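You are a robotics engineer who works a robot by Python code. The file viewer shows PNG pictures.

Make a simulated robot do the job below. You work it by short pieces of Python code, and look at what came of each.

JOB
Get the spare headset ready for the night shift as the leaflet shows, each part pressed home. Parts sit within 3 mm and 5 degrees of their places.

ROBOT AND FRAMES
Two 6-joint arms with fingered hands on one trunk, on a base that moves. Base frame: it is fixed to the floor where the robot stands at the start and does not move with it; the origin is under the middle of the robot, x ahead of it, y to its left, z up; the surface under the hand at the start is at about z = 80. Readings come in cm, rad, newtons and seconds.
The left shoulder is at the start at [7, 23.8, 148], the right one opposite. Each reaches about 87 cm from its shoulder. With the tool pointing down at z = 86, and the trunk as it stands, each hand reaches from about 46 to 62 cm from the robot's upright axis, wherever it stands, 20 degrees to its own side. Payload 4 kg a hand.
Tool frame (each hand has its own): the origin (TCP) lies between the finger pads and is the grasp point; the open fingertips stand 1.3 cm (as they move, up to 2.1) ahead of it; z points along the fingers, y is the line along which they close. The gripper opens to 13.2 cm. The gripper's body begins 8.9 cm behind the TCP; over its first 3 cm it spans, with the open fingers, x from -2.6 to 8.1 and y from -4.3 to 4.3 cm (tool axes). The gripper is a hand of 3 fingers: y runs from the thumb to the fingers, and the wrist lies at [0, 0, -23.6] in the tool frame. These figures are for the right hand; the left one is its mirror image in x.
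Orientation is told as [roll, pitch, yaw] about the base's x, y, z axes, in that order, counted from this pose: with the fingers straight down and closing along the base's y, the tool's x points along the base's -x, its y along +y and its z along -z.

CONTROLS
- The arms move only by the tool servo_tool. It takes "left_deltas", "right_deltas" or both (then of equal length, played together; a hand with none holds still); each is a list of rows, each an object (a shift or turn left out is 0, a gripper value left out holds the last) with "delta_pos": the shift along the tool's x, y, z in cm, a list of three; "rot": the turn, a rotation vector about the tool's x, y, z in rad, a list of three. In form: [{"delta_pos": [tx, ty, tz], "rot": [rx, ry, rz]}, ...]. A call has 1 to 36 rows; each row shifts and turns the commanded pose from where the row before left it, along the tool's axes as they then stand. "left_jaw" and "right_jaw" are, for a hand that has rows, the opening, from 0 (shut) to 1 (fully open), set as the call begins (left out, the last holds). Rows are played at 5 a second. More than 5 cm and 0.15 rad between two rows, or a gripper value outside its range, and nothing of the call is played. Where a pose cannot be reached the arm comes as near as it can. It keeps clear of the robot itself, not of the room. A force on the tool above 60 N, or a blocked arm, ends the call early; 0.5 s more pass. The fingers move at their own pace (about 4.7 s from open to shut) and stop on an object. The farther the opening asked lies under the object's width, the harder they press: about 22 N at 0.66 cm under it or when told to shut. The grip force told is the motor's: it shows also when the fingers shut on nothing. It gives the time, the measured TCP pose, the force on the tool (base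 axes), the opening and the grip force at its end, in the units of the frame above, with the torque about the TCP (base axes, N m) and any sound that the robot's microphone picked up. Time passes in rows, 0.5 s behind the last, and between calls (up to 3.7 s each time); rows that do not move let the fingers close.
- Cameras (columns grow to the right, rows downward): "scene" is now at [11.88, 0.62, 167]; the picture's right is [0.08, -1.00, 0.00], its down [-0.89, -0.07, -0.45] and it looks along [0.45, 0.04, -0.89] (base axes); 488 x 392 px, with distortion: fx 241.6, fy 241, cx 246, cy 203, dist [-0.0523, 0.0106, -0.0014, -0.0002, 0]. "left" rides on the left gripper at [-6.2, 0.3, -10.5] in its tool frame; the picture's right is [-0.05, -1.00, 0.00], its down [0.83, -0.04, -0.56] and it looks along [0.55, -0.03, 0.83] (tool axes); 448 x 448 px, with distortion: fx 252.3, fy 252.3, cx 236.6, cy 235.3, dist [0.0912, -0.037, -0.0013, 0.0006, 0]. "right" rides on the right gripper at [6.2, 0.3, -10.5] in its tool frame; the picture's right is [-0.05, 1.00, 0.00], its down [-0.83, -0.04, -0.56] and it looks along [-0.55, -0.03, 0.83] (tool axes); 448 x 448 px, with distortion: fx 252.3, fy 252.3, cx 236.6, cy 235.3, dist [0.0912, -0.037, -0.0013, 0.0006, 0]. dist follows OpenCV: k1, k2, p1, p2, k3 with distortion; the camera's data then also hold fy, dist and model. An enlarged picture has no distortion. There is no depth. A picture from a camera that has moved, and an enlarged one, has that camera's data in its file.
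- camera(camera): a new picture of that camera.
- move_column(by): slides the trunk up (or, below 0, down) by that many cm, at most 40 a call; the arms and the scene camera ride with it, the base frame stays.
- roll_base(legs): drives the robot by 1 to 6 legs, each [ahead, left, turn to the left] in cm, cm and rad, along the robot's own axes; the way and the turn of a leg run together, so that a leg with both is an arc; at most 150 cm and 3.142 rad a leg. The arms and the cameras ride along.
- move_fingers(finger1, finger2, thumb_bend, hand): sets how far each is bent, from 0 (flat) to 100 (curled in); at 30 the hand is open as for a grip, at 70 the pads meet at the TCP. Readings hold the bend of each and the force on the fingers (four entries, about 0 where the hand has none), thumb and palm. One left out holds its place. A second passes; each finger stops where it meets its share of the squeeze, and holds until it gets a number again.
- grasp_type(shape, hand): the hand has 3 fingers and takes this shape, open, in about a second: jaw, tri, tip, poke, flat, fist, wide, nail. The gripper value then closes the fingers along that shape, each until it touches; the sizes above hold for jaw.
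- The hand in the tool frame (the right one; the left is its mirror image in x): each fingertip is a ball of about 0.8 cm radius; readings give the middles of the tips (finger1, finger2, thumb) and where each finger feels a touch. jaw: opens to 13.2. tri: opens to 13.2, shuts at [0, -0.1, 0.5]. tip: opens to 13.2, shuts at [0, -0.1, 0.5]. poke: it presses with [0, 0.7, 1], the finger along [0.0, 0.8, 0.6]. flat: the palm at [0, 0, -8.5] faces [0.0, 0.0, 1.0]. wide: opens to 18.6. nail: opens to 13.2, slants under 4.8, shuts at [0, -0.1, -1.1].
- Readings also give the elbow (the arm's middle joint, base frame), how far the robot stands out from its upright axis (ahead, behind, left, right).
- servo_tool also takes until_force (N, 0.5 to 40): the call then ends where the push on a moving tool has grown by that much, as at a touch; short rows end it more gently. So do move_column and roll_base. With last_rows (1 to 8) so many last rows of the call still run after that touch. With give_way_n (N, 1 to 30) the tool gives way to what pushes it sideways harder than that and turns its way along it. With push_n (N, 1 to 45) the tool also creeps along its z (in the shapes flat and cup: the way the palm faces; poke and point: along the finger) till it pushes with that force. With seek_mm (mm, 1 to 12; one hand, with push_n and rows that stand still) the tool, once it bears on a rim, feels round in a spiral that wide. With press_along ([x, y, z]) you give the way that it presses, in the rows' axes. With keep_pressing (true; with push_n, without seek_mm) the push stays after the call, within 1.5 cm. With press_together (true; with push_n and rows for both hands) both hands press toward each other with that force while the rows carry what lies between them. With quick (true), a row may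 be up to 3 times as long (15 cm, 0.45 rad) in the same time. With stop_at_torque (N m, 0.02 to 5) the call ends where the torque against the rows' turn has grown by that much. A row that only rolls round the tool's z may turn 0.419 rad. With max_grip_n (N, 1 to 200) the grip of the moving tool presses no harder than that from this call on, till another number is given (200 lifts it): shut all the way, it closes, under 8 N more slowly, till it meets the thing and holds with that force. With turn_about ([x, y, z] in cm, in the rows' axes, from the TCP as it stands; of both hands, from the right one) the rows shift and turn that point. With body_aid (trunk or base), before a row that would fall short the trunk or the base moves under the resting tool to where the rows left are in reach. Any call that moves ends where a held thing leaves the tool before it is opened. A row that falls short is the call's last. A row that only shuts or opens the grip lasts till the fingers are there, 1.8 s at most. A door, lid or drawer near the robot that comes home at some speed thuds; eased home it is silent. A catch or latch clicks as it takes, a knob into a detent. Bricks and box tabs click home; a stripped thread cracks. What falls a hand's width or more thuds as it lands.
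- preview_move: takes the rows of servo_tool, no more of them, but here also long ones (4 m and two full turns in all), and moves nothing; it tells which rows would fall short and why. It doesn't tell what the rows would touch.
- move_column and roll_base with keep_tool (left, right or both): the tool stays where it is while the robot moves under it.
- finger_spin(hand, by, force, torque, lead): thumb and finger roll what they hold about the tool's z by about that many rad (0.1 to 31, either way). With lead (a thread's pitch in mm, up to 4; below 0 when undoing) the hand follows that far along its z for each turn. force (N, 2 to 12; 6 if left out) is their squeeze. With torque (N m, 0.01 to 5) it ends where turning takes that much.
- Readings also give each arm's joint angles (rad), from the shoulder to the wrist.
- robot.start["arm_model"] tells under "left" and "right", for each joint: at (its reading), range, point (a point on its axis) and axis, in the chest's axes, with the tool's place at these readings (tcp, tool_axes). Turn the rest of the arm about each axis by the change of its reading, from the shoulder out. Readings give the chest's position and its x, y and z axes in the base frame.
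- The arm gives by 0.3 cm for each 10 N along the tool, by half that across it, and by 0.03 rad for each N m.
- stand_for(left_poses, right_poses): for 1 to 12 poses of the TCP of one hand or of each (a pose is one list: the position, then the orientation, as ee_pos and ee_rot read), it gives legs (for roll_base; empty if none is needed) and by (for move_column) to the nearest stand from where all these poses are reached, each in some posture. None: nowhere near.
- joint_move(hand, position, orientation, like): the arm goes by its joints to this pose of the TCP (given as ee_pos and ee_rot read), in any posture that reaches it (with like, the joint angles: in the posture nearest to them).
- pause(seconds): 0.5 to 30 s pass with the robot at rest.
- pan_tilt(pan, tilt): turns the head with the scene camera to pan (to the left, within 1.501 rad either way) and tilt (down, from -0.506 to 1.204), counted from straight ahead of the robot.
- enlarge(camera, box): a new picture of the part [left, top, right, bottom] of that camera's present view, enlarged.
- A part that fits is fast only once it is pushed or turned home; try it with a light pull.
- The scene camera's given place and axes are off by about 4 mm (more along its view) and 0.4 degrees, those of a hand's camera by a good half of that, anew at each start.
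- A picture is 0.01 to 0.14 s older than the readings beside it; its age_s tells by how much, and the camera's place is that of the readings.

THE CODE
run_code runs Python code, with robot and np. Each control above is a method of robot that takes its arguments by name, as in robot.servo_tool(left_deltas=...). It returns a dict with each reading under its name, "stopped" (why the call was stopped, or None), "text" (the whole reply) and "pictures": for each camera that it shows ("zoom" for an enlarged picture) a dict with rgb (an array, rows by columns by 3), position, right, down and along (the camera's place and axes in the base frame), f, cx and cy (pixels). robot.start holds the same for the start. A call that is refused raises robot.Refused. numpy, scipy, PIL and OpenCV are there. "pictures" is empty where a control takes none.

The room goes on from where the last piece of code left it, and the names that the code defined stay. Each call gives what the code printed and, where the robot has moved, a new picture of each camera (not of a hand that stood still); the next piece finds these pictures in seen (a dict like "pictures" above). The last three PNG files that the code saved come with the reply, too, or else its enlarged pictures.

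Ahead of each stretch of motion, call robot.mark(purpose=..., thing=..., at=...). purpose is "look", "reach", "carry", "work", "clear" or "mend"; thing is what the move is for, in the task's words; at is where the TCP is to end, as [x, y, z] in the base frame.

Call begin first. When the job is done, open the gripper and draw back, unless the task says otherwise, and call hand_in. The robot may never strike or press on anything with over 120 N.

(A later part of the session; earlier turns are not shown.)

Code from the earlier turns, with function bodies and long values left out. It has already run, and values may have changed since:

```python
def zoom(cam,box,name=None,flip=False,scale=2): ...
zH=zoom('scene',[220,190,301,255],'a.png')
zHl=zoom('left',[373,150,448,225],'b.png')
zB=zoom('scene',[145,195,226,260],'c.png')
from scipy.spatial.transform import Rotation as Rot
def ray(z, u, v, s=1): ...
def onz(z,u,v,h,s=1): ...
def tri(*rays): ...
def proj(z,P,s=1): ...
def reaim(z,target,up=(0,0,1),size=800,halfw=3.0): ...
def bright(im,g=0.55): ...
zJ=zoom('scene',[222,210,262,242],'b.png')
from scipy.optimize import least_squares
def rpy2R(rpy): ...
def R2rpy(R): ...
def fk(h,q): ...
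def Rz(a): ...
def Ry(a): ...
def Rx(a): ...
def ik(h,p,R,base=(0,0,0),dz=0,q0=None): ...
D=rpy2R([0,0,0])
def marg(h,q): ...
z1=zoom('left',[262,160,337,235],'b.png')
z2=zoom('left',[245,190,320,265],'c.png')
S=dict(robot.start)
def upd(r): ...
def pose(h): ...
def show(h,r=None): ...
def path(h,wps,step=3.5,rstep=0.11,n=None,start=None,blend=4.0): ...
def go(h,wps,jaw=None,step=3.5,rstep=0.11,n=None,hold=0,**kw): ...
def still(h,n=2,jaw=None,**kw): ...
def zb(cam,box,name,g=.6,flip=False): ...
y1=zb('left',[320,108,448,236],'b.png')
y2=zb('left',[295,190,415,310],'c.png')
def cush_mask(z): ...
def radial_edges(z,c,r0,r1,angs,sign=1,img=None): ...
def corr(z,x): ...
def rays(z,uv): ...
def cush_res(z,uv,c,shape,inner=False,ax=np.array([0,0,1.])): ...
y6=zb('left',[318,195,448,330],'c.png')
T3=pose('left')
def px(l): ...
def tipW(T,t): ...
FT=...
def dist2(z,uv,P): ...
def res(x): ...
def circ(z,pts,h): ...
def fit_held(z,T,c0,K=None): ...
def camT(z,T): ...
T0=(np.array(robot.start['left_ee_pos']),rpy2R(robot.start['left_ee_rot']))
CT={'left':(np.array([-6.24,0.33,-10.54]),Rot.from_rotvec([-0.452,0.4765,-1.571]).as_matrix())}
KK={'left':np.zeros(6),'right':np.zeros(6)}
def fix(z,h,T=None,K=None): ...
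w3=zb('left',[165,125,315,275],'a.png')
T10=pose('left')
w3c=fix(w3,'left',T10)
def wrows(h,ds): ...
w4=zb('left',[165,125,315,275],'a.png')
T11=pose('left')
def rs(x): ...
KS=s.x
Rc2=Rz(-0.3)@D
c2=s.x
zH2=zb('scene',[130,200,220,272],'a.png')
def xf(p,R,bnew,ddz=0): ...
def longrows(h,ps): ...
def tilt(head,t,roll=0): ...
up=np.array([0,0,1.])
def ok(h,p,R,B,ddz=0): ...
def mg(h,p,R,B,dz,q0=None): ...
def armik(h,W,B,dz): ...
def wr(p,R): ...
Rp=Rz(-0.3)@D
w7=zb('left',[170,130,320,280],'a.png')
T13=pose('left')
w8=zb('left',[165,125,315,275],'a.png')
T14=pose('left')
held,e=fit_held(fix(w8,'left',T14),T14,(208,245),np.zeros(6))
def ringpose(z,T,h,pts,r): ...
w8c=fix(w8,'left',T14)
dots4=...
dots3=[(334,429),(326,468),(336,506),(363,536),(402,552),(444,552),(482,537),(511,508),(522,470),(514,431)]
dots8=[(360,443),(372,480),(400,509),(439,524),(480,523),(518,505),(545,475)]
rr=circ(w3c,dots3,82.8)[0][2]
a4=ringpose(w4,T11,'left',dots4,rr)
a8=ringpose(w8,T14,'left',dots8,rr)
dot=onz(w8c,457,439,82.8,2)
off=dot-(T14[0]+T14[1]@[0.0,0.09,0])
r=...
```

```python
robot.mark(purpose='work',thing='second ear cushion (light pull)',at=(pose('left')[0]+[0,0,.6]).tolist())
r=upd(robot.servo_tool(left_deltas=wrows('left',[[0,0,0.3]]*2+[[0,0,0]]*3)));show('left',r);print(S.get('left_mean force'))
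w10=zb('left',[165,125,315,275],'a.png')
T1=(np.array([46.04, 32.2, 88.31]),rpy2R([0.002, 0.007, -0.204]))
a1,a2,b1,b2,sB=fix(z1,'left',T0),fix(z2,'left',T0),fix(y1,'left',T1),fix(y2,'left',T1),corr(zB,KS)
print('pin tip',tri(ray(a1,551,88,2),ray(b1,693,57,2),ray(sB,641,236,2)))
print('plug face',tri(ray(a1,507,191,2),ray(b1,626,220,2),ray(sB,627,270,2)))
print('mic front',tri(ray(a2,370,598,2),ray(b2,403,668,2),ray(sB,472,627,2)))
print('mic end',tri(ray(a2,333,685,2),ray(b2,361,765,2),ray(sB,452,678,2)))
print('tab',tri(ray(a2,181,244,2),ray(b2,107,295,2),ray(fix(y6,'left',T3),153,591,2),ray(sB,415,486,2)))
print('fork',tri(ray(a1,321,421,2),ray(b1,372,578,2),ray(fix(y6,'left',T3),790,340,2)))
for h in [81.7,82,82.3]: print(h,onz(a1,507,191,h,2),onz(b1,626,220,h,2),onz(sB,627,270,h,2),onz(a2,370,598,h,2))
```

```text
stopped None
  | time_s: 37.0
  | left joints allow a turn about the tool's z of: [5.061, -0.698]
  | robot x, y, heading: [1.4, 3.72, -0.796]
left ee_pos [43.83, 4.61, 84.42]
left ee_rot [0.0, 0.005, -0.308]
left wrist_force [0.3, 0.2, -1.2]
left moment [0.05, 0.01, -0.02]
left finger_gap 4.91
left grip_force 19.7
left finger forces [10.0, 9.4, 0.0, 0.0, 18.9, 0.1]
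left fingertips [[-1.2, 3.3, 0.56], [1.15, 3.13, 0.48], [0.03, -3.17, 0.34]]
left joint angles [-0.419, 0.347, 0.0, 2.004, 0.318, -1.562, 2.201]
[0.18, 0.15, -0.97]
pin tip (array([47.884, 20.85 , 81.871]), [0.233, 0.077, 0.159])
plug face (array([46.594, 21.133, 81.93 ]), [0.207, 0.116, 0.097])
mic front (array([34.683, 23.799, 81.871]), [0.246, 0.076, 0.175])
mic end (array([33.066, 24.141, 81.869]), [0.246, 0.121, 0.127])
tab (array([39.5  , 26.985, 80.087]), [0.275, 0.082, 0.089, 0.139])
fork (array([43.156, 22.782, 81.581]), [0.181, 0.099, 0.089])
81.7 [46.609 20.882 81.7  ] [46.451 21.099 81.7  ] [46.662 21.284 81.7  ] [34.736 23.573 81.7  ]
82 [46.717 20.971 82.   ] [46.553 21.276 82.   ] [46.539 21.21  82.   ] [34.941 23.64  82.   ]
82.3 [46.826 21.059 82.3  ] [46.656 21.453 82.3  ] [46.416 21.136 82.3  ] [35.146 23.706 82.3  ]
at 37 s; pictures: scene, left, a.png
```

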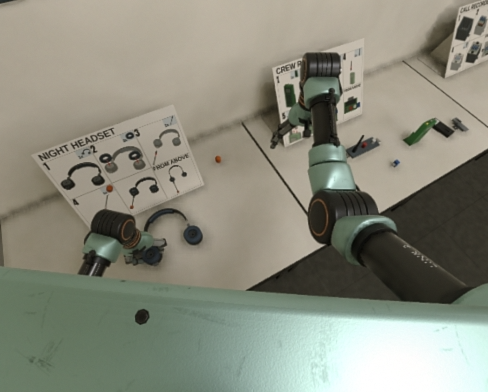

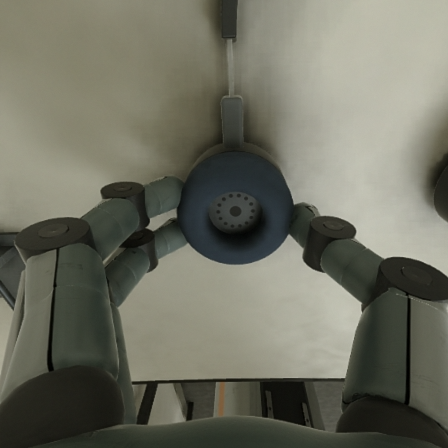

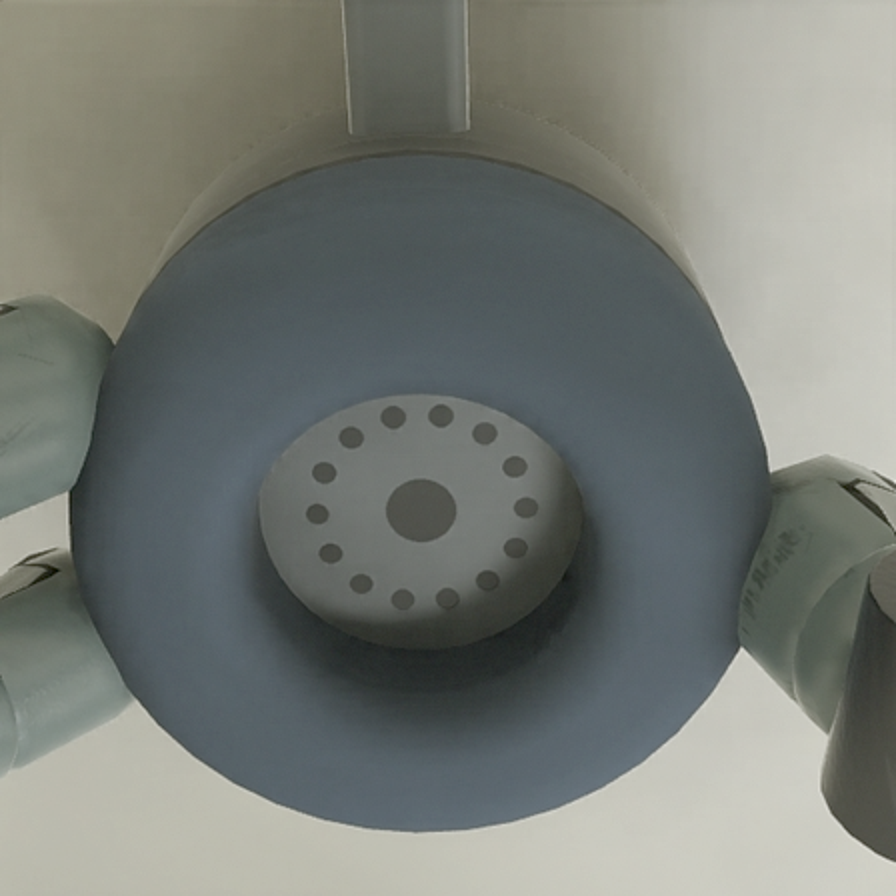

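```python
th=-0.218;dv=np.array([np.cos(th),np.sin(th),0]);nv=np.array([-np.sin(th),np.cos(th),0])
cupL=np.array([43.85,4.58,0])
def plan(turn,C,psi=0.87,t=0.68,rollb=0.95,al=0.6,rollf=1.2):
    RLg=tilt(th+psi+np.pi,t);t2=th+turn;d2=Rz(t2)[:,0]
    RL=Rz(turn)@RLg;PL=np.array(C)+up*0.9-0.5*RL[:,2]
    Rb=Rz(t2)@Rx(rollb)@D;Rf=Rz(t2)@Rx(rollf)@Ry(-(np.pi/2-al))@D@Rz(np.pi)
    return RLg,(PL,RL),[(np.array(C)-13*d2,Rb),(np.array(C)-9.3*d2,Rb)],[(np.array(C)-21*d2,Rf),(np.array(C)-16.8*d2,Rf)]
qr=[0.2,0,0,1.3,1.0,-1.2,-1.5]
for B,turn,C in [((-1,0,-0.15),0.55,[45,-1.5,89]),((-1,3,-0.22),0.5,[45,-1,89]),((0,5,-0.3),0.45,[44.5,-2,89])]:
    RLg,Lh,Rb,Rf=plan(turn,C);print(B)
    Lg=(cupL+up*82,RLg);Fp=(np.array([60.3,-35.1,81.9]),tilt(-0.3,0.6))
    print(' Lg',mg('left',*Lg,B,-8,[.3,0,0,1.2,0,-1.5,-.5]),'Lh',mg('left',*Lh,B,-8,[.3,0,0,1.2,0,-1.5,-.5]))
    for x in Rb+Rf: print(' R',mg('right',*x,B,-8,qr))
    print(' F',mg('right',*Fp,B,-8))
    Rs=[(np.array([38,-27,92]),Rz(-0.6)@D)]*2+Rb+[(np.array([42,-25,94]),tilt(0,.4)),Fp,(np.array([42,-25,92]),tilt(0.3,1.0))]+Rf
    Ls=[Lg]+[Lh]*(len(Rs)-1)
    print(robot.preview_move(left_deltas=longrows('left',[xf(p,R,B) for p,R in Ls]),right_deltas=longrows('right',[xf(p,R,B) for p,R in Rs]))['text'])
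for B in [(-3,4,0.8),(-4,6,0.78),(-2,5,0.85)]:
    print(B,mg('right',[40.2,22.55,87],Rz(th)@D,B,-8),mg('right',[40.2,22.55,82.3],Rz(th)@D,B,-8),mg('right',[40.2,22.55,87],Rz(th)@Rx(.2)@D,B,-8))
```

```text
(-1, 0, -0.15)
 Lg (np.float64(0.08333333333333333), array([ 0.48, -0.03,  0.79,  0.46, -1.75, -0.78])) Lh (np.float64(0.07781249999999998), array([ 0.22, -0.09,  1.43,  0.59, -1.76, -0.11]))
 R (np.float64(0.007812499999999972), array([ 0.05, -0.16,  1.44,  0.72, -1.89, -1.92]))
 R (np.float64(-0.012187500000000018), array([ 0.16, -0.18,  1.3 ,  0.69, -1.85, -1.92]))
 R (np.float64(0.18781249999999997), array([-0.67,  0.02,  1.7 ,  1.67, -1.02,  0.76]))
 R (np.float64(0.12781249999999997), array([-0.57, -0.04,  1.66,  1.58, -1.02,  0.83]))
 F (np.float64(0.12499999999999999), array([ 0.39, -0.01,  0.95, -0.13, -0.76, -1.35]))
right hand would fall short: row 1, 2, 3, 4, 5, 6, 8, 9 (row 1: the arm would meet the robot's body; short by 16.7 cm and 0.332 rad; another posture of the arm reaches the last pose; with body_aid the robot looks for a place from which the rows are in reach)
left fingertips at the last pose, as now bent (base frame): [[38.2, -28.6, 90.7], [39.7, -27.5, 89.2], [35.7, -22.5, 90.1]]
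right fingertips at the last pose, as now bent (base frame): [[21.1, -23.5, 82.4], [20.4, -21.4, 81.7], [22.3, -17.3, 96.0]]
(-1, 3, -0.22)
 Lg (np.float64(0.08333333333333333), array([ 0.43, -0.02,  0.87,  0.5 , -1.75, -0.71])) Lh (np.float64(0.08), array([ 0.21, -0.07,  1.44,  0.61, -1.76, -0.09]))
 R (np.float64(-0.0021875000000000366), array([ 0.06, -0.17,  1.42,  0.7 , -1.9 , -1.93]))
 R (np.float64(-0.032187500000000036), array([ 0.18, -0.2 ,  1.27,  0.68, -1.86, -1.93]))
 R (np.float64(0.17781249999999998), array([-0.65,  0.01,  1.69,  1.65, -1.03,  0.77]))
 R (np.float64(0.11781249999999997), array([-0.55, -0.05,  1.65,  1.56, -1.04,  0.84]))
 F (np.float64(0.08750000000000001), array([ 0.5 , -0.02,  0.8 , -0.1 , -0.7 , -1.43]))
right hand would fall short: row 1, 2, 3, 4, 5, 6, 8, 9 (row 1: the arm would meet the robot's body; short by 13.8 cm and 0.244 rad; another posture of the arm reaches the last pose; with body_aid the robot looks for a place from which the rows are in reach)
left fingertips at the last pose, as now bent (base frame): [[38.8, -28.1, 90.7], [40.3, -27.0, 89.2], [36.2, -22.1, 90.1]]
right fingertips at the last pose, as now bent (base frame): [[21.6, -23.4, 82.4], [20.9, -21.2, 81.7], [22.7, -17.1, 95.9]]
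(0, 5, -0.3)
 Lg (np.float64(0.08), array([ 0.33,  0.02,  1.02,  0.56, -1.76, -0.64])) Lh (np.float64(0.08333333333333333), array([ 0.16, -0.06,  1.51,  0.62, -1.75, -0.07]))
 R (np.float64(-0.012187500000000018), array([ 0.05, -0.18,  1.44,  0.68, -1.93, -1.95]))
 R (np.float64(-0.04218750000000002), array([ 0.16, -0.21,  1.29,  0.66, -1.88, -1.95]))
 R (np.float64(0.19781249999999997), array([-0.66,  0.03,  1.7 ,  1.66, -1.06,  0.77]))
 R (np.float64(0.12781249999999997), array([-0.56, -0.04,  1.66,  1.56, -1.06,  0.83]))
 F (np.float64(0.05500000000000001), array([ 0.57, -0.06,  0.67, -0.1 , -0.65, -1.5 ]))
right hand would fall short: row 1, 2, 3, 4, 5, 6, 8, 9 (row 1: the arm would meet the robot's body; short by 13.5 cm and 0.209 rad; another posture of the arm reaches the last pose; with body_aid the robot looks for a place from which the rows are in reach)
left fingertips at the last pose, as now bent (base frame): [[38.3, -27.0, 90.7], [39.8, -25.8, 89.2], [35.5, -21.0, 90.1]]
right fingertips at the last pose, as now bent (base frame): [[21.0, -22.8, 82.4], [20.2, -20.6, 81.7], [21.9, -16.5, 96.0]]
(-3, 4, 0.8) (np.float64(-0.022187500000000027), array([ 0.04, -0.19,  1.69, -0.19, -1.74, -0.58])) (np.float64(0.007812499999999972), array([ 0.04, -0.16,  1.55, -0.16, -1.6 , -0.55])) (np.float64(0.04781249999999998), array([-0.08, -0.12,  1.83, -0.02, -1.58, -0.57]))
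(-4, 6, 0.78) (np.float64(0.01781249999999998), array([ 0.03, -0.15,  1.71, -0.15, -1.75, -0.59])) (np.float64(0.03781249999999997), array([ 0.03, -0.13,  1.57, -0.13, -1.6 , -0.57])) (np.float64(0.09781249999999997), array([-0.09, -0.07,  1.84,  0.03, -1.58, -0.58]))
(-2, 5, 0.85) (np.float64(0.03781249999999997), array([-0.03, -0.13,  1.78, -0.14, -1.76, -0.53])) (np.float64(0.057812499999999975), array([-0.03, -0.11,  1.64, -0.11, -1.61, -0.51])) (np.float64(0.10781249999999998), array([-0.16, -0.06,  1.91,  0.04, -1.58, -0.51]))
at 37 s; pictures: scene
```

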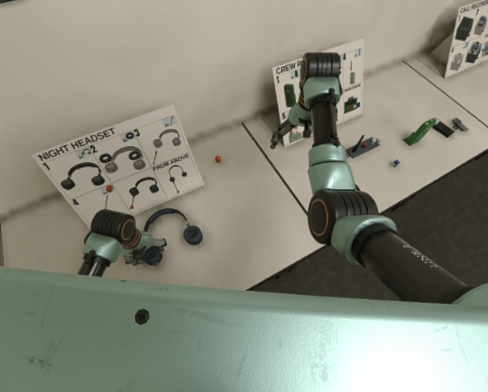

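```python
def rf(p,B=None):
    B=B or S['robot x, y, heading'];return Rz(B[2])@np.array(p,float)+[B[0],B[1],0]
for B,turn,C in [((-3,0,-0.1),0.58,[45,-1.5,89]),((-3,3,-0.15),0.55,[45,-1.5,89])]:
    RLg,Lh,Rb,Rf=plan(turn,C);print(B)
    Lg=(cupL+up*82,RLg);Fp=(np.array([60.3,-35.1,81.9]),tilt(-0.3,0.6))
    print(' Lg',mg('left',*Lg,B,-8,[.3,0,0,1.2,0,-1.5,-.5]),'Lh',mg('left',*Lh,B,-8,[.3,0,0,1.2,0,-1.5,-.5]))
    for x in Rb+Rf: print(' R',mg('right',*x,B,-8,qr))
    print(' F',mg('right',*Fp,B,-8))
    Rs=[(rf([58,-20,98],B),Rz(B[2])@D),(rf([44,-19,88],B),Rz(B[2]-1)@D)]+Rb+[(np.array([42,-25,94]),tilt(0,.4)),Fp,(np.array([42,-29,92]),tilt(0.3,1.0)@Rz(-1))]+Rf
    Ls=[Lg,Lg]+[Lh]*(len(Rs)-2)
    print(robot.preview_move(left_deltas=longrows('left',[xf(p,R,B) for p,R in Ls]),right_deltas=longrows('right',[xf(p,R,B) for p,R in Rs]))['text'])
```

```text
(-3, 0, -0.1)
 Lg (np.float64(-0.007500000000000007), array([ 0.69, -0.07,  0.42,  0.42, -1.62, -0.85])) Lh (np.float64(0.04023437499999996), array([ 0.31, -0.13,  1.3 ,  0.55, -1.73, -0.13]))
 R (np.float64(0.040000000000000036), array([ 0.1 , -0.1 ,  1.39,  0.78, -1.88, -1.9 ]))
 R (np.float64(0.03781249999999997), array([ 0.22, -0.13,  1.24,  0.75, -1.84, -1.92]))
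 R (np.float64(0.23781249999999998), array([-0.63,  0.07,  1.68,  1.72, -0.99,  0.78]))
 R (np.float64(0.17781249999999998), array([-0.53,  0.01,  1.64,  1.62, -1.  ,  0.85]))
 F (np.float64(0.1125), array([ 0.43,  0.04,  0.9 , -0.11, -0.75, -1.32]))
right hand would fall short: row 7, 8, 9 (row 7: joint 6 at its end (1 is at the shoulder); short by 1.5 cm and 0.122 rad; another posture of the arm reaches the last pose; with body_aid the robot looks for a place from which the rows are in reach)
left fingertips at the last pose, as now bent (base frame): [[38.2, -31.6, 90.8], [39.7, -30.6, 89.3], [35.8, -25.5, 90.1]]
right fingertips at the last pose, as now bent (base frame): [[21.2, -26.3, 82.4], [20.5, -24.1, 81.7], [22.5, -20.1, 96.0]]
(-3, 3, -0.15)
 Lg (np.float64(0.0175), array([ 0.63, -0.07,  0.52,  0.44, -1.63, -0.79])) Lh (np.float64(0.030234374999999952), array([ 0.31, -0.14,  1.3 ,  0.54, -1.72, -0.11]))
 R (np.float64(0.0366666666666667), array([ 0.12, -0.08,  1.36,  0.79, -1.89, -1.92]))
 R (np.float64(0.04999999999999997), array([ 0.24, -0.11,  1.21,  0.76, -1.85, -1.93]))
 R (np.float64(0.2678125), array([-0.6 ,  0.1 ,  1.67,  1.74, -1.01,  0.8 ]))
 R (np.float64(0.20781249999999998), array([-0.51,  0.04,  1.63,  1.64, -1.01,  0.86]))
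 F (np.float64(0.08), array([ 0.51,  0.04,  0.77, -0.07, -0.69, -1.39]))
right hand would fall short: row 7, 8, 9 (row 7: joint 6 at its end (1 is at the shoulder); short by 2.7 cm and 0.192 rad; another posture of the arm reaches the last pose; with body_aid the robot looks for a place from which the rows are in reach)
left fingertips at the last pose, as now bent (base frame): [[38.0, -32.2, 90.8], [39.5, -31.1, 89.3], [35.4, -26.1, 90.1]]
right fingertips at the last pose, as now bent (base frame): [[20.9, -27.1, 82.4], [20.2, -25.0, 81.7], [22.1, -20.9, 96.0]]
at 37 s; pictures: scene
```

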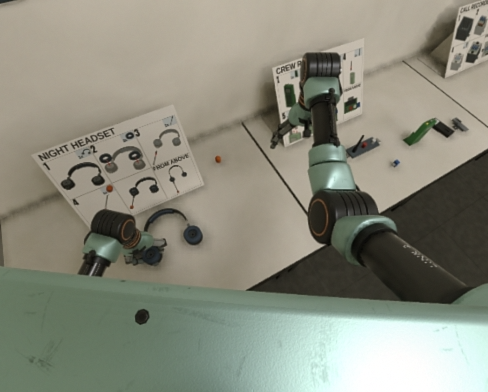

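```python
B3=(-4,6,0.8);G=np.array([40.2,22.55,88.0])
pR,RR=xf(G,Rz(th)@D,B3)
bc=S['robot x, y, heading']
def both(lw,rw,ls=None,rs=None,step=3.5):
    n=max(len(path('left',lw,step,start=ls)),len(path('right',rw,step,start=rs)))
    return path('left',lw,step,n=n,start=ls),path('right',rw,step,n=n,start=rs)
lw=[([43.5,4.2,87.8],None),(rf([29,25.5,89.5]),None)]
rw=[(rf([56,-19,98]),Rz(bc[2]-0.35)@D),(pR,RR)]
a,b=both(lw,rw);t=robot.preview_move(left_deltas=a,right_deltas=b)['text'];print(len(a),t)
assert t.startswith('every')
robot.mark(purpose='clear',thing='second ear cushion',at=lw[-1][0].tolist())
r=upd(robot.servo_tool(left_deltas=wrows('left',[[0,0,-0.3]]*2)))
r=still('left',1,jaw=0.58)
robot.mark(purpose='reach',thing='microphone boom',at=[40.2,22.55,82.3])
a,b=both(lw,rw)
r=upd(robot.servo_tool(left_deltas=a,right_deltas=b,right_jaw=0.24));show('left',r);show('right')
def leg(B):
    c=S['robot x, y, heading'];a=B[2]-c[2];d=(Rz(c[2]).T@np.array([B[0]-c[0],B[1]-c[1],0]))[:2]
    M=np.array([[np.sin(a),np.cos(a)-1],[1-np.cos(a),np.sin(a)]])/a
    return np.r_[np.linalg.solve(M,d),a].tolist()
if r['stopped'] is None:
    r=upd(robot.roll_base(legs=[leg(B3)]));show('right',r);show('left')
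```

```text
12 every row is in reach
left fingertips at the last pose, as now bent (base frame): [[42.0, 3.5, 89.0], [39.7, 4.1, 89.0], [38.9, -2.3, 89.2]]
right fingertips at the last pose, as now bent (base frame): [[24.2, -41.5, 87.5], [23.6, -43.9, 87.5], [9.4, -39.1, 87.6]]
stopped None
  | time_s: 42.2
  | left joints allow a turn about the tool's z of: [5.061, -0.873]
  | right joints allow a turn about the tool's z of: [3.491, -2.443]
  | robot x, y, heading: [1.4, 3.72, -0.796]
left ee_pos [39.93, 0.73, 89.43]
left ee_rot [-0.003, 0.002, -0.309]
left wrist_force [-0.5, 0.3, 0.3]
left moment [-0.03, 0.03, -0.01]
left finger_gap 7.54
left grip_force 0.1
left finger forces [0.0, 0.0, 0.1, 0.0, 0.0, 0.1]
left fingertips [[-1.18, 4.62, 0.49], [1.19, 4.59, 0.47], [-0.01, -4.71, 0.46]]
left joint angles [-0.398, 0.12, 0.0, 2.183, 0.119, -1.782, 2.131]
right ee_pos [16.8, -41.0, 87.89]
right ee_rot [0.001, 0.0, -1.813]
right wrist_force [0.4, 0.2, 1.2]
right moment [0.04, -0.02, 0.02]
right finger_gap 3.19
right grip_force 0.0
right finger forces [0.1, 0.1, 0.1, 0.1, 0.0, 0.0]
right fingertips [[1.27, 2.38, 0.49], [-1.25, 2.41, 0.5], [0.06, -2.5, 0.43]]
right joint angles [0.026, -0.127, 0.0, 1.749, -0.131, -1.772, -0.576]
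stopped None
  | time_s: 46.4
  | robot x, y, heading: [-3.98, 6.19, 0.795]
right ee_pos [40.19, 21.88, 88.01]
right ee_rot [0.0, 0.001, -0.226]
right wrist_force [0.5, -0.2, -0.8]
right moment [-0.04, -0.02, -0.01]
right finger_gap 3.19
right grip_force 0.1
right finger forces [0.0, 0.0, 0.0, 0.1, 0.1, 0.0]
right fingertips [[1.27, 2.38, 0.49], [-1.25, 2.41, 0.5], [0.06, -2.5, 0.43]]
right joint angles [0.024, -0.127, 0.0, 1.749, -0.131, -1.772, -0.576]
left ee_pos [-1.89, 44.38, 89.38]
left ee_rot [-0.003, 0.004, 1.281]
left wrist_force [-0.1, -0.2, 0.1]
left moment [-0.01, 0.02, -0.01]
left finger_gap 7.54
left grip_force 0.0
left finger forces [0.0, 0.1, 0.0, 0.0, 0.0, 0.0]
left fingertips [[-1.18, 4.62, 0.49], [1.19, 4.59, 0.47], [-0.01, -4.71, 0.46]]
left joint angles [-0.396, 0.122, 0.0, 2.182, 0.119, -1.782, 2.131]
at 46 s; pictures: scene, right, left
```

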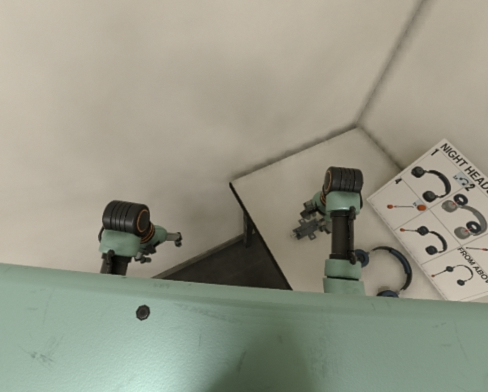

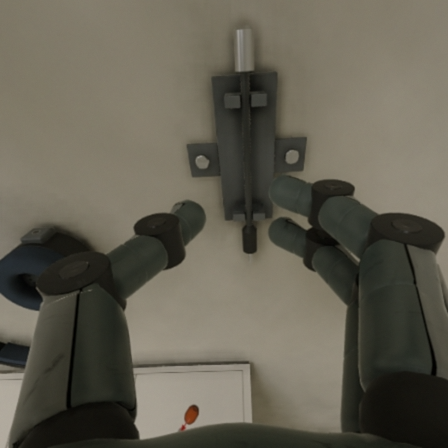

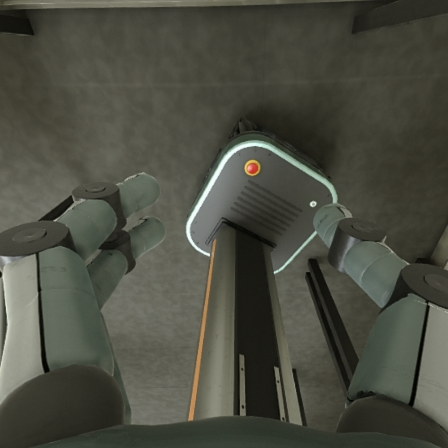

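```python
U0=pose('right')
u0=zb('right',[180,20,320,160],'a.png');u1=zb('right',[165,125,320,280],'b.png');u2=zb('right',[0,205,90,295],'c.png',.5)
print(camT(u0,U0),CT['right'][0],Rot.from_matrix(CT['right'][1]).as_rotvec())
sB2=zoom('scene',[280,195,361,260])
```

```text
(array([  6.186,   0.304, -10.444]), array([-0.454, -0.475,  1.568])) [  6.24   0.33 -10.54] [-0.452 -0.477  1.571]
at 46 s; pictures: a.png, b.png, c.png
```

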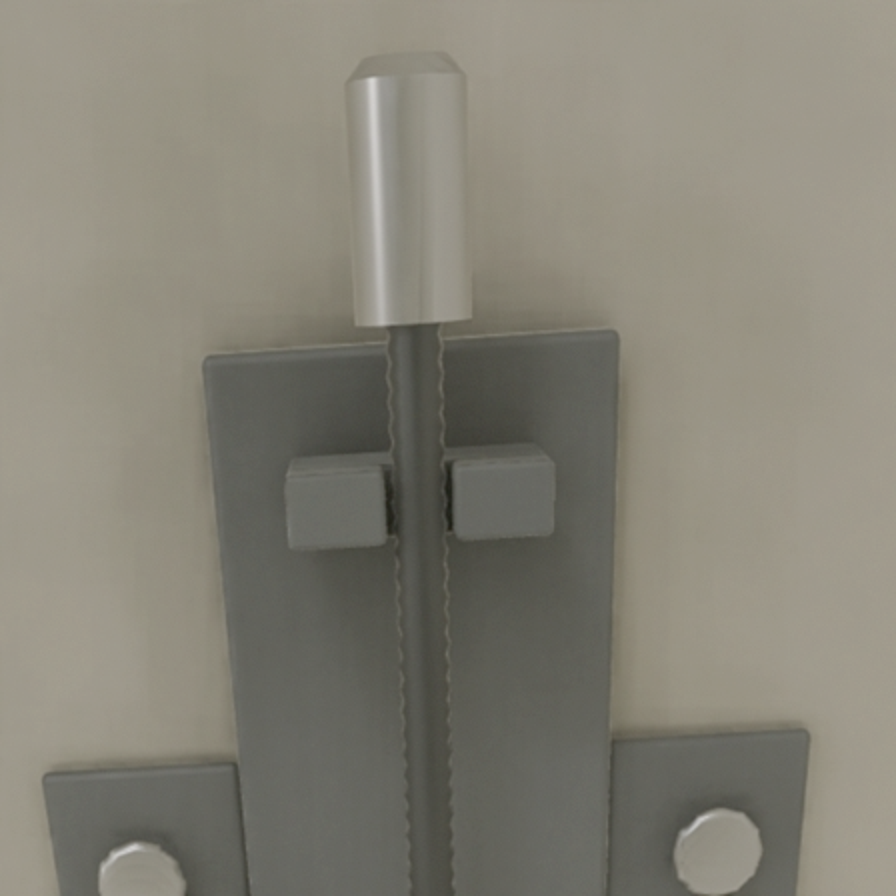

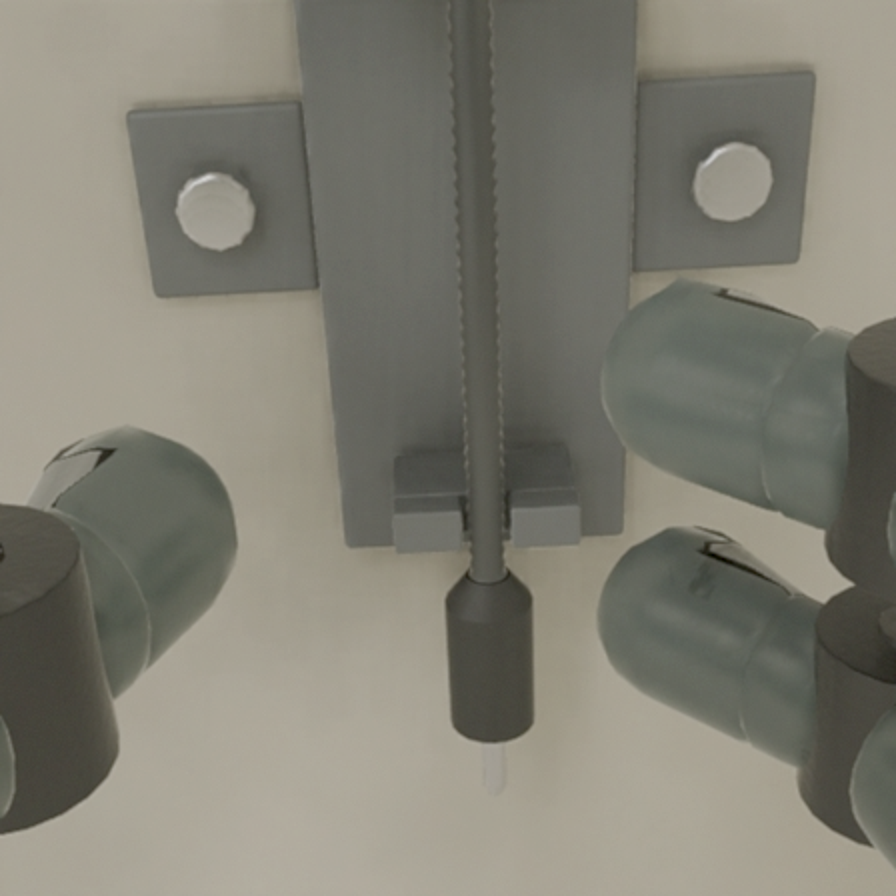

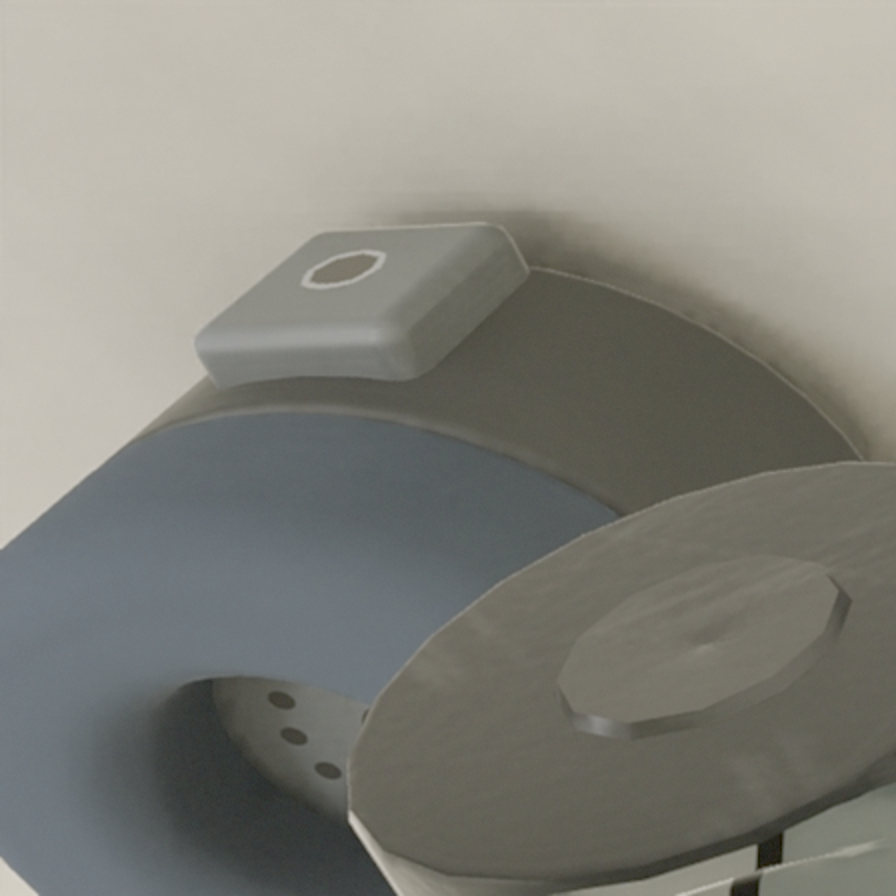

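```python
V={'z1':(z1,'left',T0,0),'z2':(z2,'left',T0,0),'y1':(y1,'left',T1,1),'y2':(y2,'left',T1,1),'y6':(y6,'left',T3,2),
   'u0':(u0,'right',U0,3),'u1':(u1,'right',U0,3),'u2':(u2,'right',U0,3),'zB':(zB,'scene',None,4),'zJ':(zJ,'scene',None,4),'zH':(zH,'scene',None,4),'zH2':(zH2,'scene',None,5),
   'zHl':(zHl,'left',T0,0),'w8':(w8,'left',T14,6),'w3':(w3,'left',T10,7)}
O={'screwL':dict(z1=(71,556),u1=(733,181),zB=(455,457)),'screwR':dict(z1=(493,663),y1=(571,816),u1=(216,211),zB=(644,515)),
'tLr':dict(z2=(181,244),y2=(107,295),y6=(153,591),u1=(814,72),zB=(415,486)),'tLf':dict(z2=(233,102),y2=(151,116),u1=(799,263)),
'tRf':dict(z1=(584,600),y1=(678,721),u1=(156,297),zB=(689,493)),'tRr':dict(z1=(517,737),y1=(592,889),u1=(128,113)),
'plate':dict(z2=(242,499),y2=(214,564),y6=(262,860),u0=(619,332)),'forkL':dict(z1=(321,421),y1=(372,578),y6=(790,340),u1=(580,505)),
'forkR':dict(z1=(502,428),y1=(625,539),u1=(397,552)),'pin':dict(z1=(551,88),y1=(693,57),u1=(495,795),zB=(641,236)),
'face':dict(z1=(507,191),y1=(626,220),u1=(493,720)),'micf':dict(z2=(370,598),y2=(403,668),u0=(414,322)),
'jack':dict(u2=(343,269),zJ=(360,645),zH2=(295,706)),'dotL':dict(zJ=(425,405),zH2=(238,592),zHl=(499,595),w8=(457,439)),'dotR':dict(zH=(688,572),zH2=(689,372),w3=(423.5,469))}
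FTR=[(px([(128,426),(185,448),(222,485),(238,535),(228,582)]),[0,-2.48,0.42]),(px([(680,279),(630,312),(605,355),(603,395),(625,440),(665,468)]),[1.2,2.39,0.5]),(px([(675,527),(630,550),(602,590),(600,630),(620,672),(650,695)]),[-1.2,2.39,0.5])]
names=list(O)
def view(k,x):
    z,h,T,i=V[k];K={'left':x[:6],'right':x[6:12],'scene':x[12:18]}[h]
    return corr(corr(z,K) if h=='scene' else fix(z,h,T,K),x[19+6*i:25+6*i])
def resB(x):
    vs={k:view(k,x) for k in V};P=x[67:].reshape(-1,3);o=[]
    for n,p in zip(names,P):
        for k,uv in O[n].items():
            a,d=ray(vs[k],*uv,2);o.append(np.cross(p-a,d)/(.06 if V[k][1]=='scene' else .025))
    for z,uv,Pp in FT: o.append((dist2(fix(z,'left',T3,x[:6]),uv,Pp)-x[18])/.06)
    for uv,t in FTR: o.append((dist2(fix(u1,'right',U0,x[6:12]),uv,tipW(U0,t))-x[18])/.06)
    sg=np.r_[[.22]*3,[.004]*3,[.22]*3,[.004]*3,.4,.4,.7,[.007]*3]
    o.append(x[:18]/sg);sv=np.tile(np.r_[[.08]*3,[.0015]*3],8);sv[6:12]*=2;o.append(x[19:67]/sv)
    return np.concatenate(o)
x0=np.zeros(67);x0[18]=.83
P0=[tri(*[ray(view(k,x0),*uv,2) for k,uv in O[n].items()])[0] for n in names]
s=least_squares(resB,np.r_[x0,np.ravel(P0)],loss='soft_l1');xb=s.x
print(xb[:19],np.std(s.fun));PT=dict(zip(names,xb[67:].reshape(-1,3)))
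for n in names: print(n,PT[n])
print(xb[19:67].reshape(-1,6))
```

```text
[ 0.061  0.007 -0.097 -0.001 -0.004  0.    -0.084  0.106  0.012  0.001
  0.001  0.     0.145  0.132  0.618 -0.004  0.009 -0.001  0.845] 0.35411308627696847
screwL [40.493 25.803 80.414]
screwR [39.096 19.574 80.451]
tLr [39.562 26.985 80.121]
tLf [41.854 26.492 80.139]
tRf [40.02  18.375 80.132]
tRr [37.743 18.91  80.169]
plate [35.413 25.687 80.358]
forkL [43.462 23.056 82.064]
forkR [43.489 20.65  82.062]
pin [47.932 20.865 81.87 ]
face [46.604 21.155 81.869]
micf [34.758 23.831 81.872]
jack [40.686  5.329 81.253]
dotL [43.905  4.614 83.065]
dotR [40.749 -9.42  83.072]
[[-0.105  0.033 -0.032 -0.001 -0.001 -0.001]
 [ 0.067 -0.066 -0.007  0.002 -0.     0.001]
 [ 0.082 -0.006 -0.029  0.     0.     0.   ]
 [ 0.02  -0.039  0.052  0.     0.     0.   ]
 [-0.002  0.006  0.004 -0.     0.    -0.   ]
 [ 0.007 -0.001  0.003  0.     0.     0.   ]
 [ 0.035  0.011  0.001 -0.     0.     0.   ]
 [-0.034  0.007  0.001 -0.    -0.    -0.   ]]
at 46 s; pictures: none, as the robot has not moved
```

```python
KK['left']=xb[:6];KK['right']=xb[6:12];KS=xb[12:18]
bd=PT['pin']-PT['micf'];bd/=np.linalg.norm(bd);thb=np.arctan2(bd[1],bd[0]);print(thb)
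Gb=PT['face']-6.3*bd+up*0.48;Rb0=Rz(thb)@D
robot.mark(purpose='reach',thing='microphone boom',at=Gb.tolist())
r=go('right',[(Gb+up*3,Rb0),(Gb,Rb0)],jaw=0.14,step=1.4,hold=2);show('right',r)
U1=pose('right');u3=zb('right',[150,110,330,290],'a.png');u4=zb('right',[160,0,310,150],'b.png');u5=zb('right',[200,240,290,330],'c.png');print(camT(u3,U1))
```

```text
-0.22142470966291292
stopped None
  | time_s: 48.1
  | right joints allow a turn about the tool's z of: [3.491, -2.443]
  | robot x, y, heading: [-3.99, 6.19, 0.795]
right ee_pos [40.4, 22.65, 82.22]
right ee_rot [0.0, 0.001, -0.226]
right wrist_force [-0.1, 0.0, 0.7]
right moment [0.0, -0.03, 0.02]
right finger_gap 1.86
right grip_force 0.0
right finger forces [0.0, 0.1, 0.0, 0.0, 0.0, 0.0]
right fingertips [[1.07, 1.8, 0.51], [-1.21, 1.72, 0.58], [-0.05, -1.8, 0.45]]
right joint angles [0.042, -0.113, 0.0, 1.548, -0.113, -1.59, -0.552]
(array([  6.152,   0.291, -10.464]), array([-0.454, -0.477,  1.571]))
at 48 s; pictures: scene, right, a.png, b.png, c.png
```

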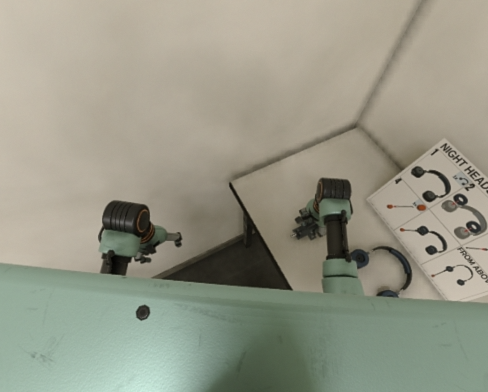

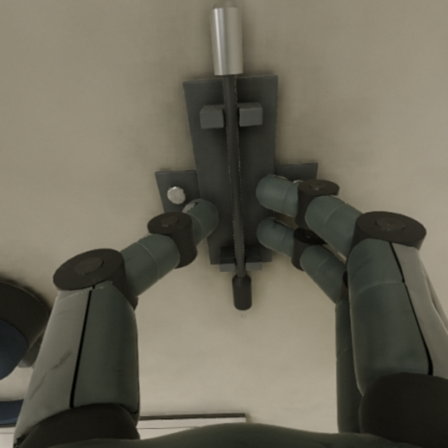

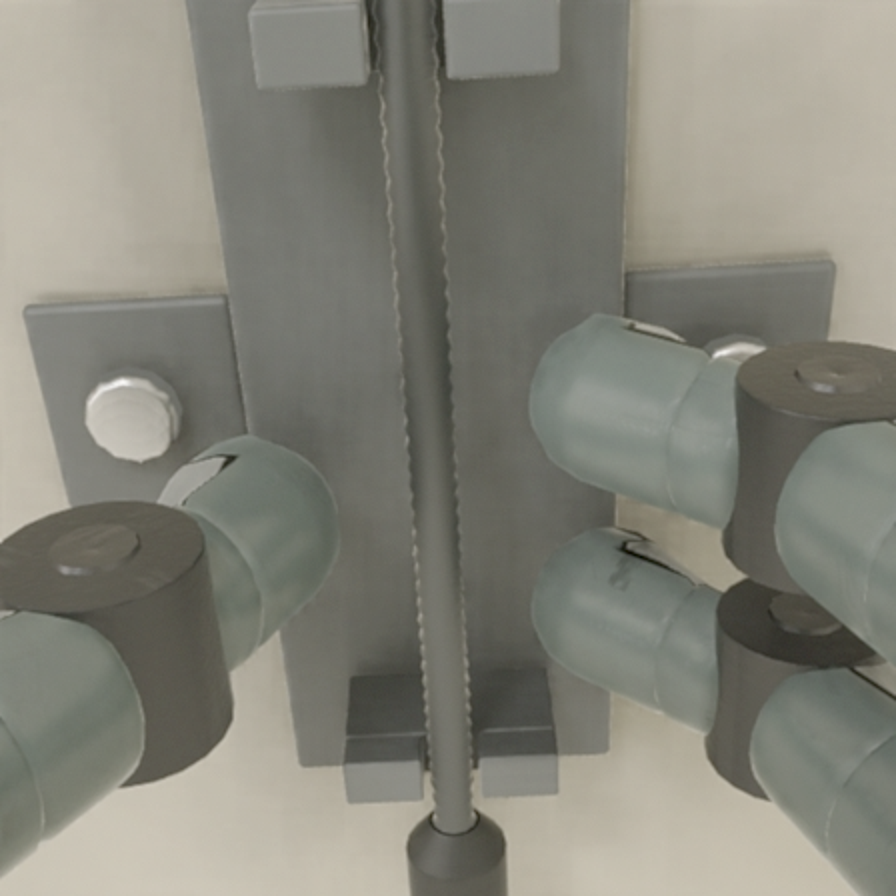

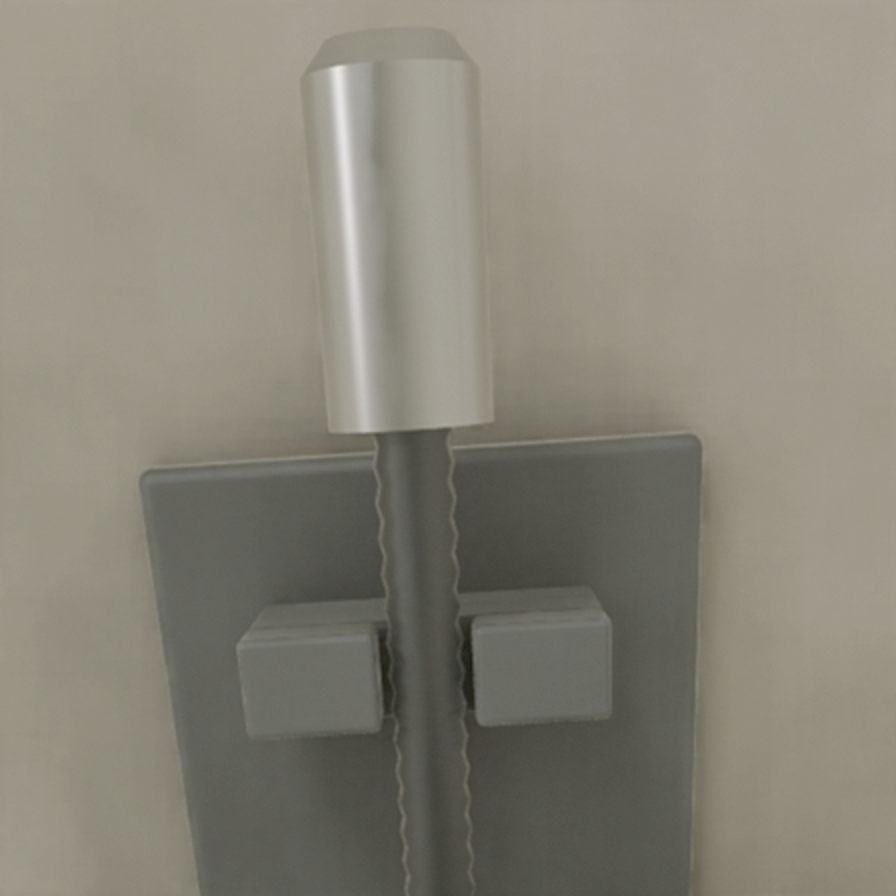

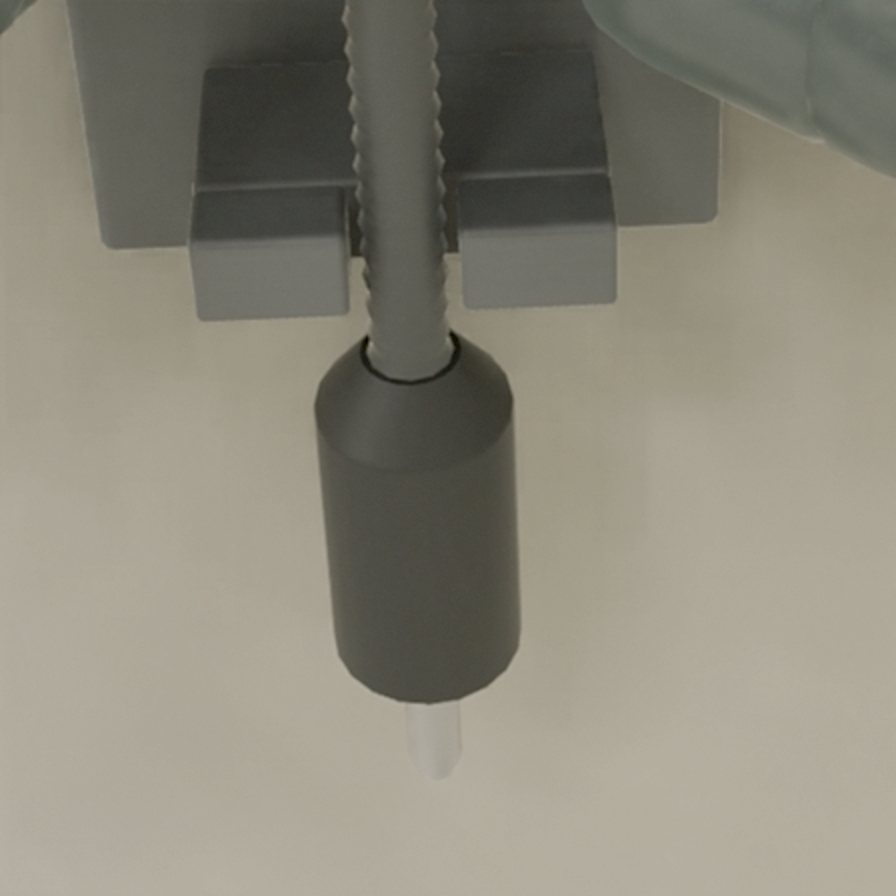

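```python
obs=[(u3,(131,422),'screwR'),(u3,(25,309),'tRr'),(u3,(835,264),'tLr'),(u4,(700,437),'plate'),(u4,(411,426),'micf'),(u5,(615,222),'forkL'),(u5,(199,321),'forkR'),(u5,(437,772),'pin'),(u5,(429,640),'face')]
def f(x):
    o=[]
    for z,uv,n in obs:
        a,d=ray(fix(z,'right',(U1[0]+x[:3],Rot.from_rotvec(x[3:]).as_matrix()@U1[1])),*uv,2);o.append(np.cross(PT[n]-a,d)/.03)
    return np.concatenate(o+[x[3:]/.002])
s=least_squares(f,np.zeros(6),loss='soft_l1');print(s.x,np.std(s.fun))
Ut=(U1[0]+s.x[:3],Rot.from_rotvec(s.x[3:]).as_matrix()@U1[1])
BT={n:Ut[1].T@(PT[n]-Ut[0]) for n in ['pin','face','micf']};print(BT)
dzb=(BT['face'][2]+BT['micf'][2])/2-0.47;print(dzb)
if abs(dzb)<0.13:
    r=still('right',4,jaw=0.0);show('right',r);print(S.get('right_touch'),S.get('right_mean force'))
    u6=zb('right',[150,110,330,290],'a.png');u7=zb('right',[160,0,310,150],'b.png');u8=zb('right',[200,240,290,330],'c.png')
```

```text
[ 0.024 -0.072  0.011  0.    -0.    -0.   ] 0.3337726395216186
{'pin': array([-7.702,  0.018,  0.353]), 'face': array([-6.342,  0.001,  0.356]), 'micf': array([ 5.802, -0.051,  0.364])}
-0.10989940791280384
stopped None
  | time_s: 50.1
  | right joints allow a turn about the tool's z of: [3.491, -2.443]
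  | robot x, y, heading: [-3.98, 6.19, 0.795]
right ee_pos [40.38, 22.64, 82.22]
right ee_rot [0.0, 0.001, -0.226]
right wrist_force [0.5, 0.2, 0.3]
right moment [-0.01, -0.03, 0.0]
right finger_gap 0.16
right grip_force 22.0
right finger forces [9.1, 9.1, 0.0, 0.1, 18.7, 0.0]
right fingertips [[1.2, 0.77, 0.53], [-1.21, 0.83, 0.46], [-0.02, -0.65, 0.41]]
right joint angles [0.042, -0.113, 0.0, 1.55, -0.113, -1.59, -0.552]
[[1.15, 0.28, 0.25], [-1.2, 0.27, 0.3], [0.06, -0.09, 0.21]] [0.1, 0.17, 0.08]
at 50 s; pictures: scene, right, a.png, b.png, c.png
```

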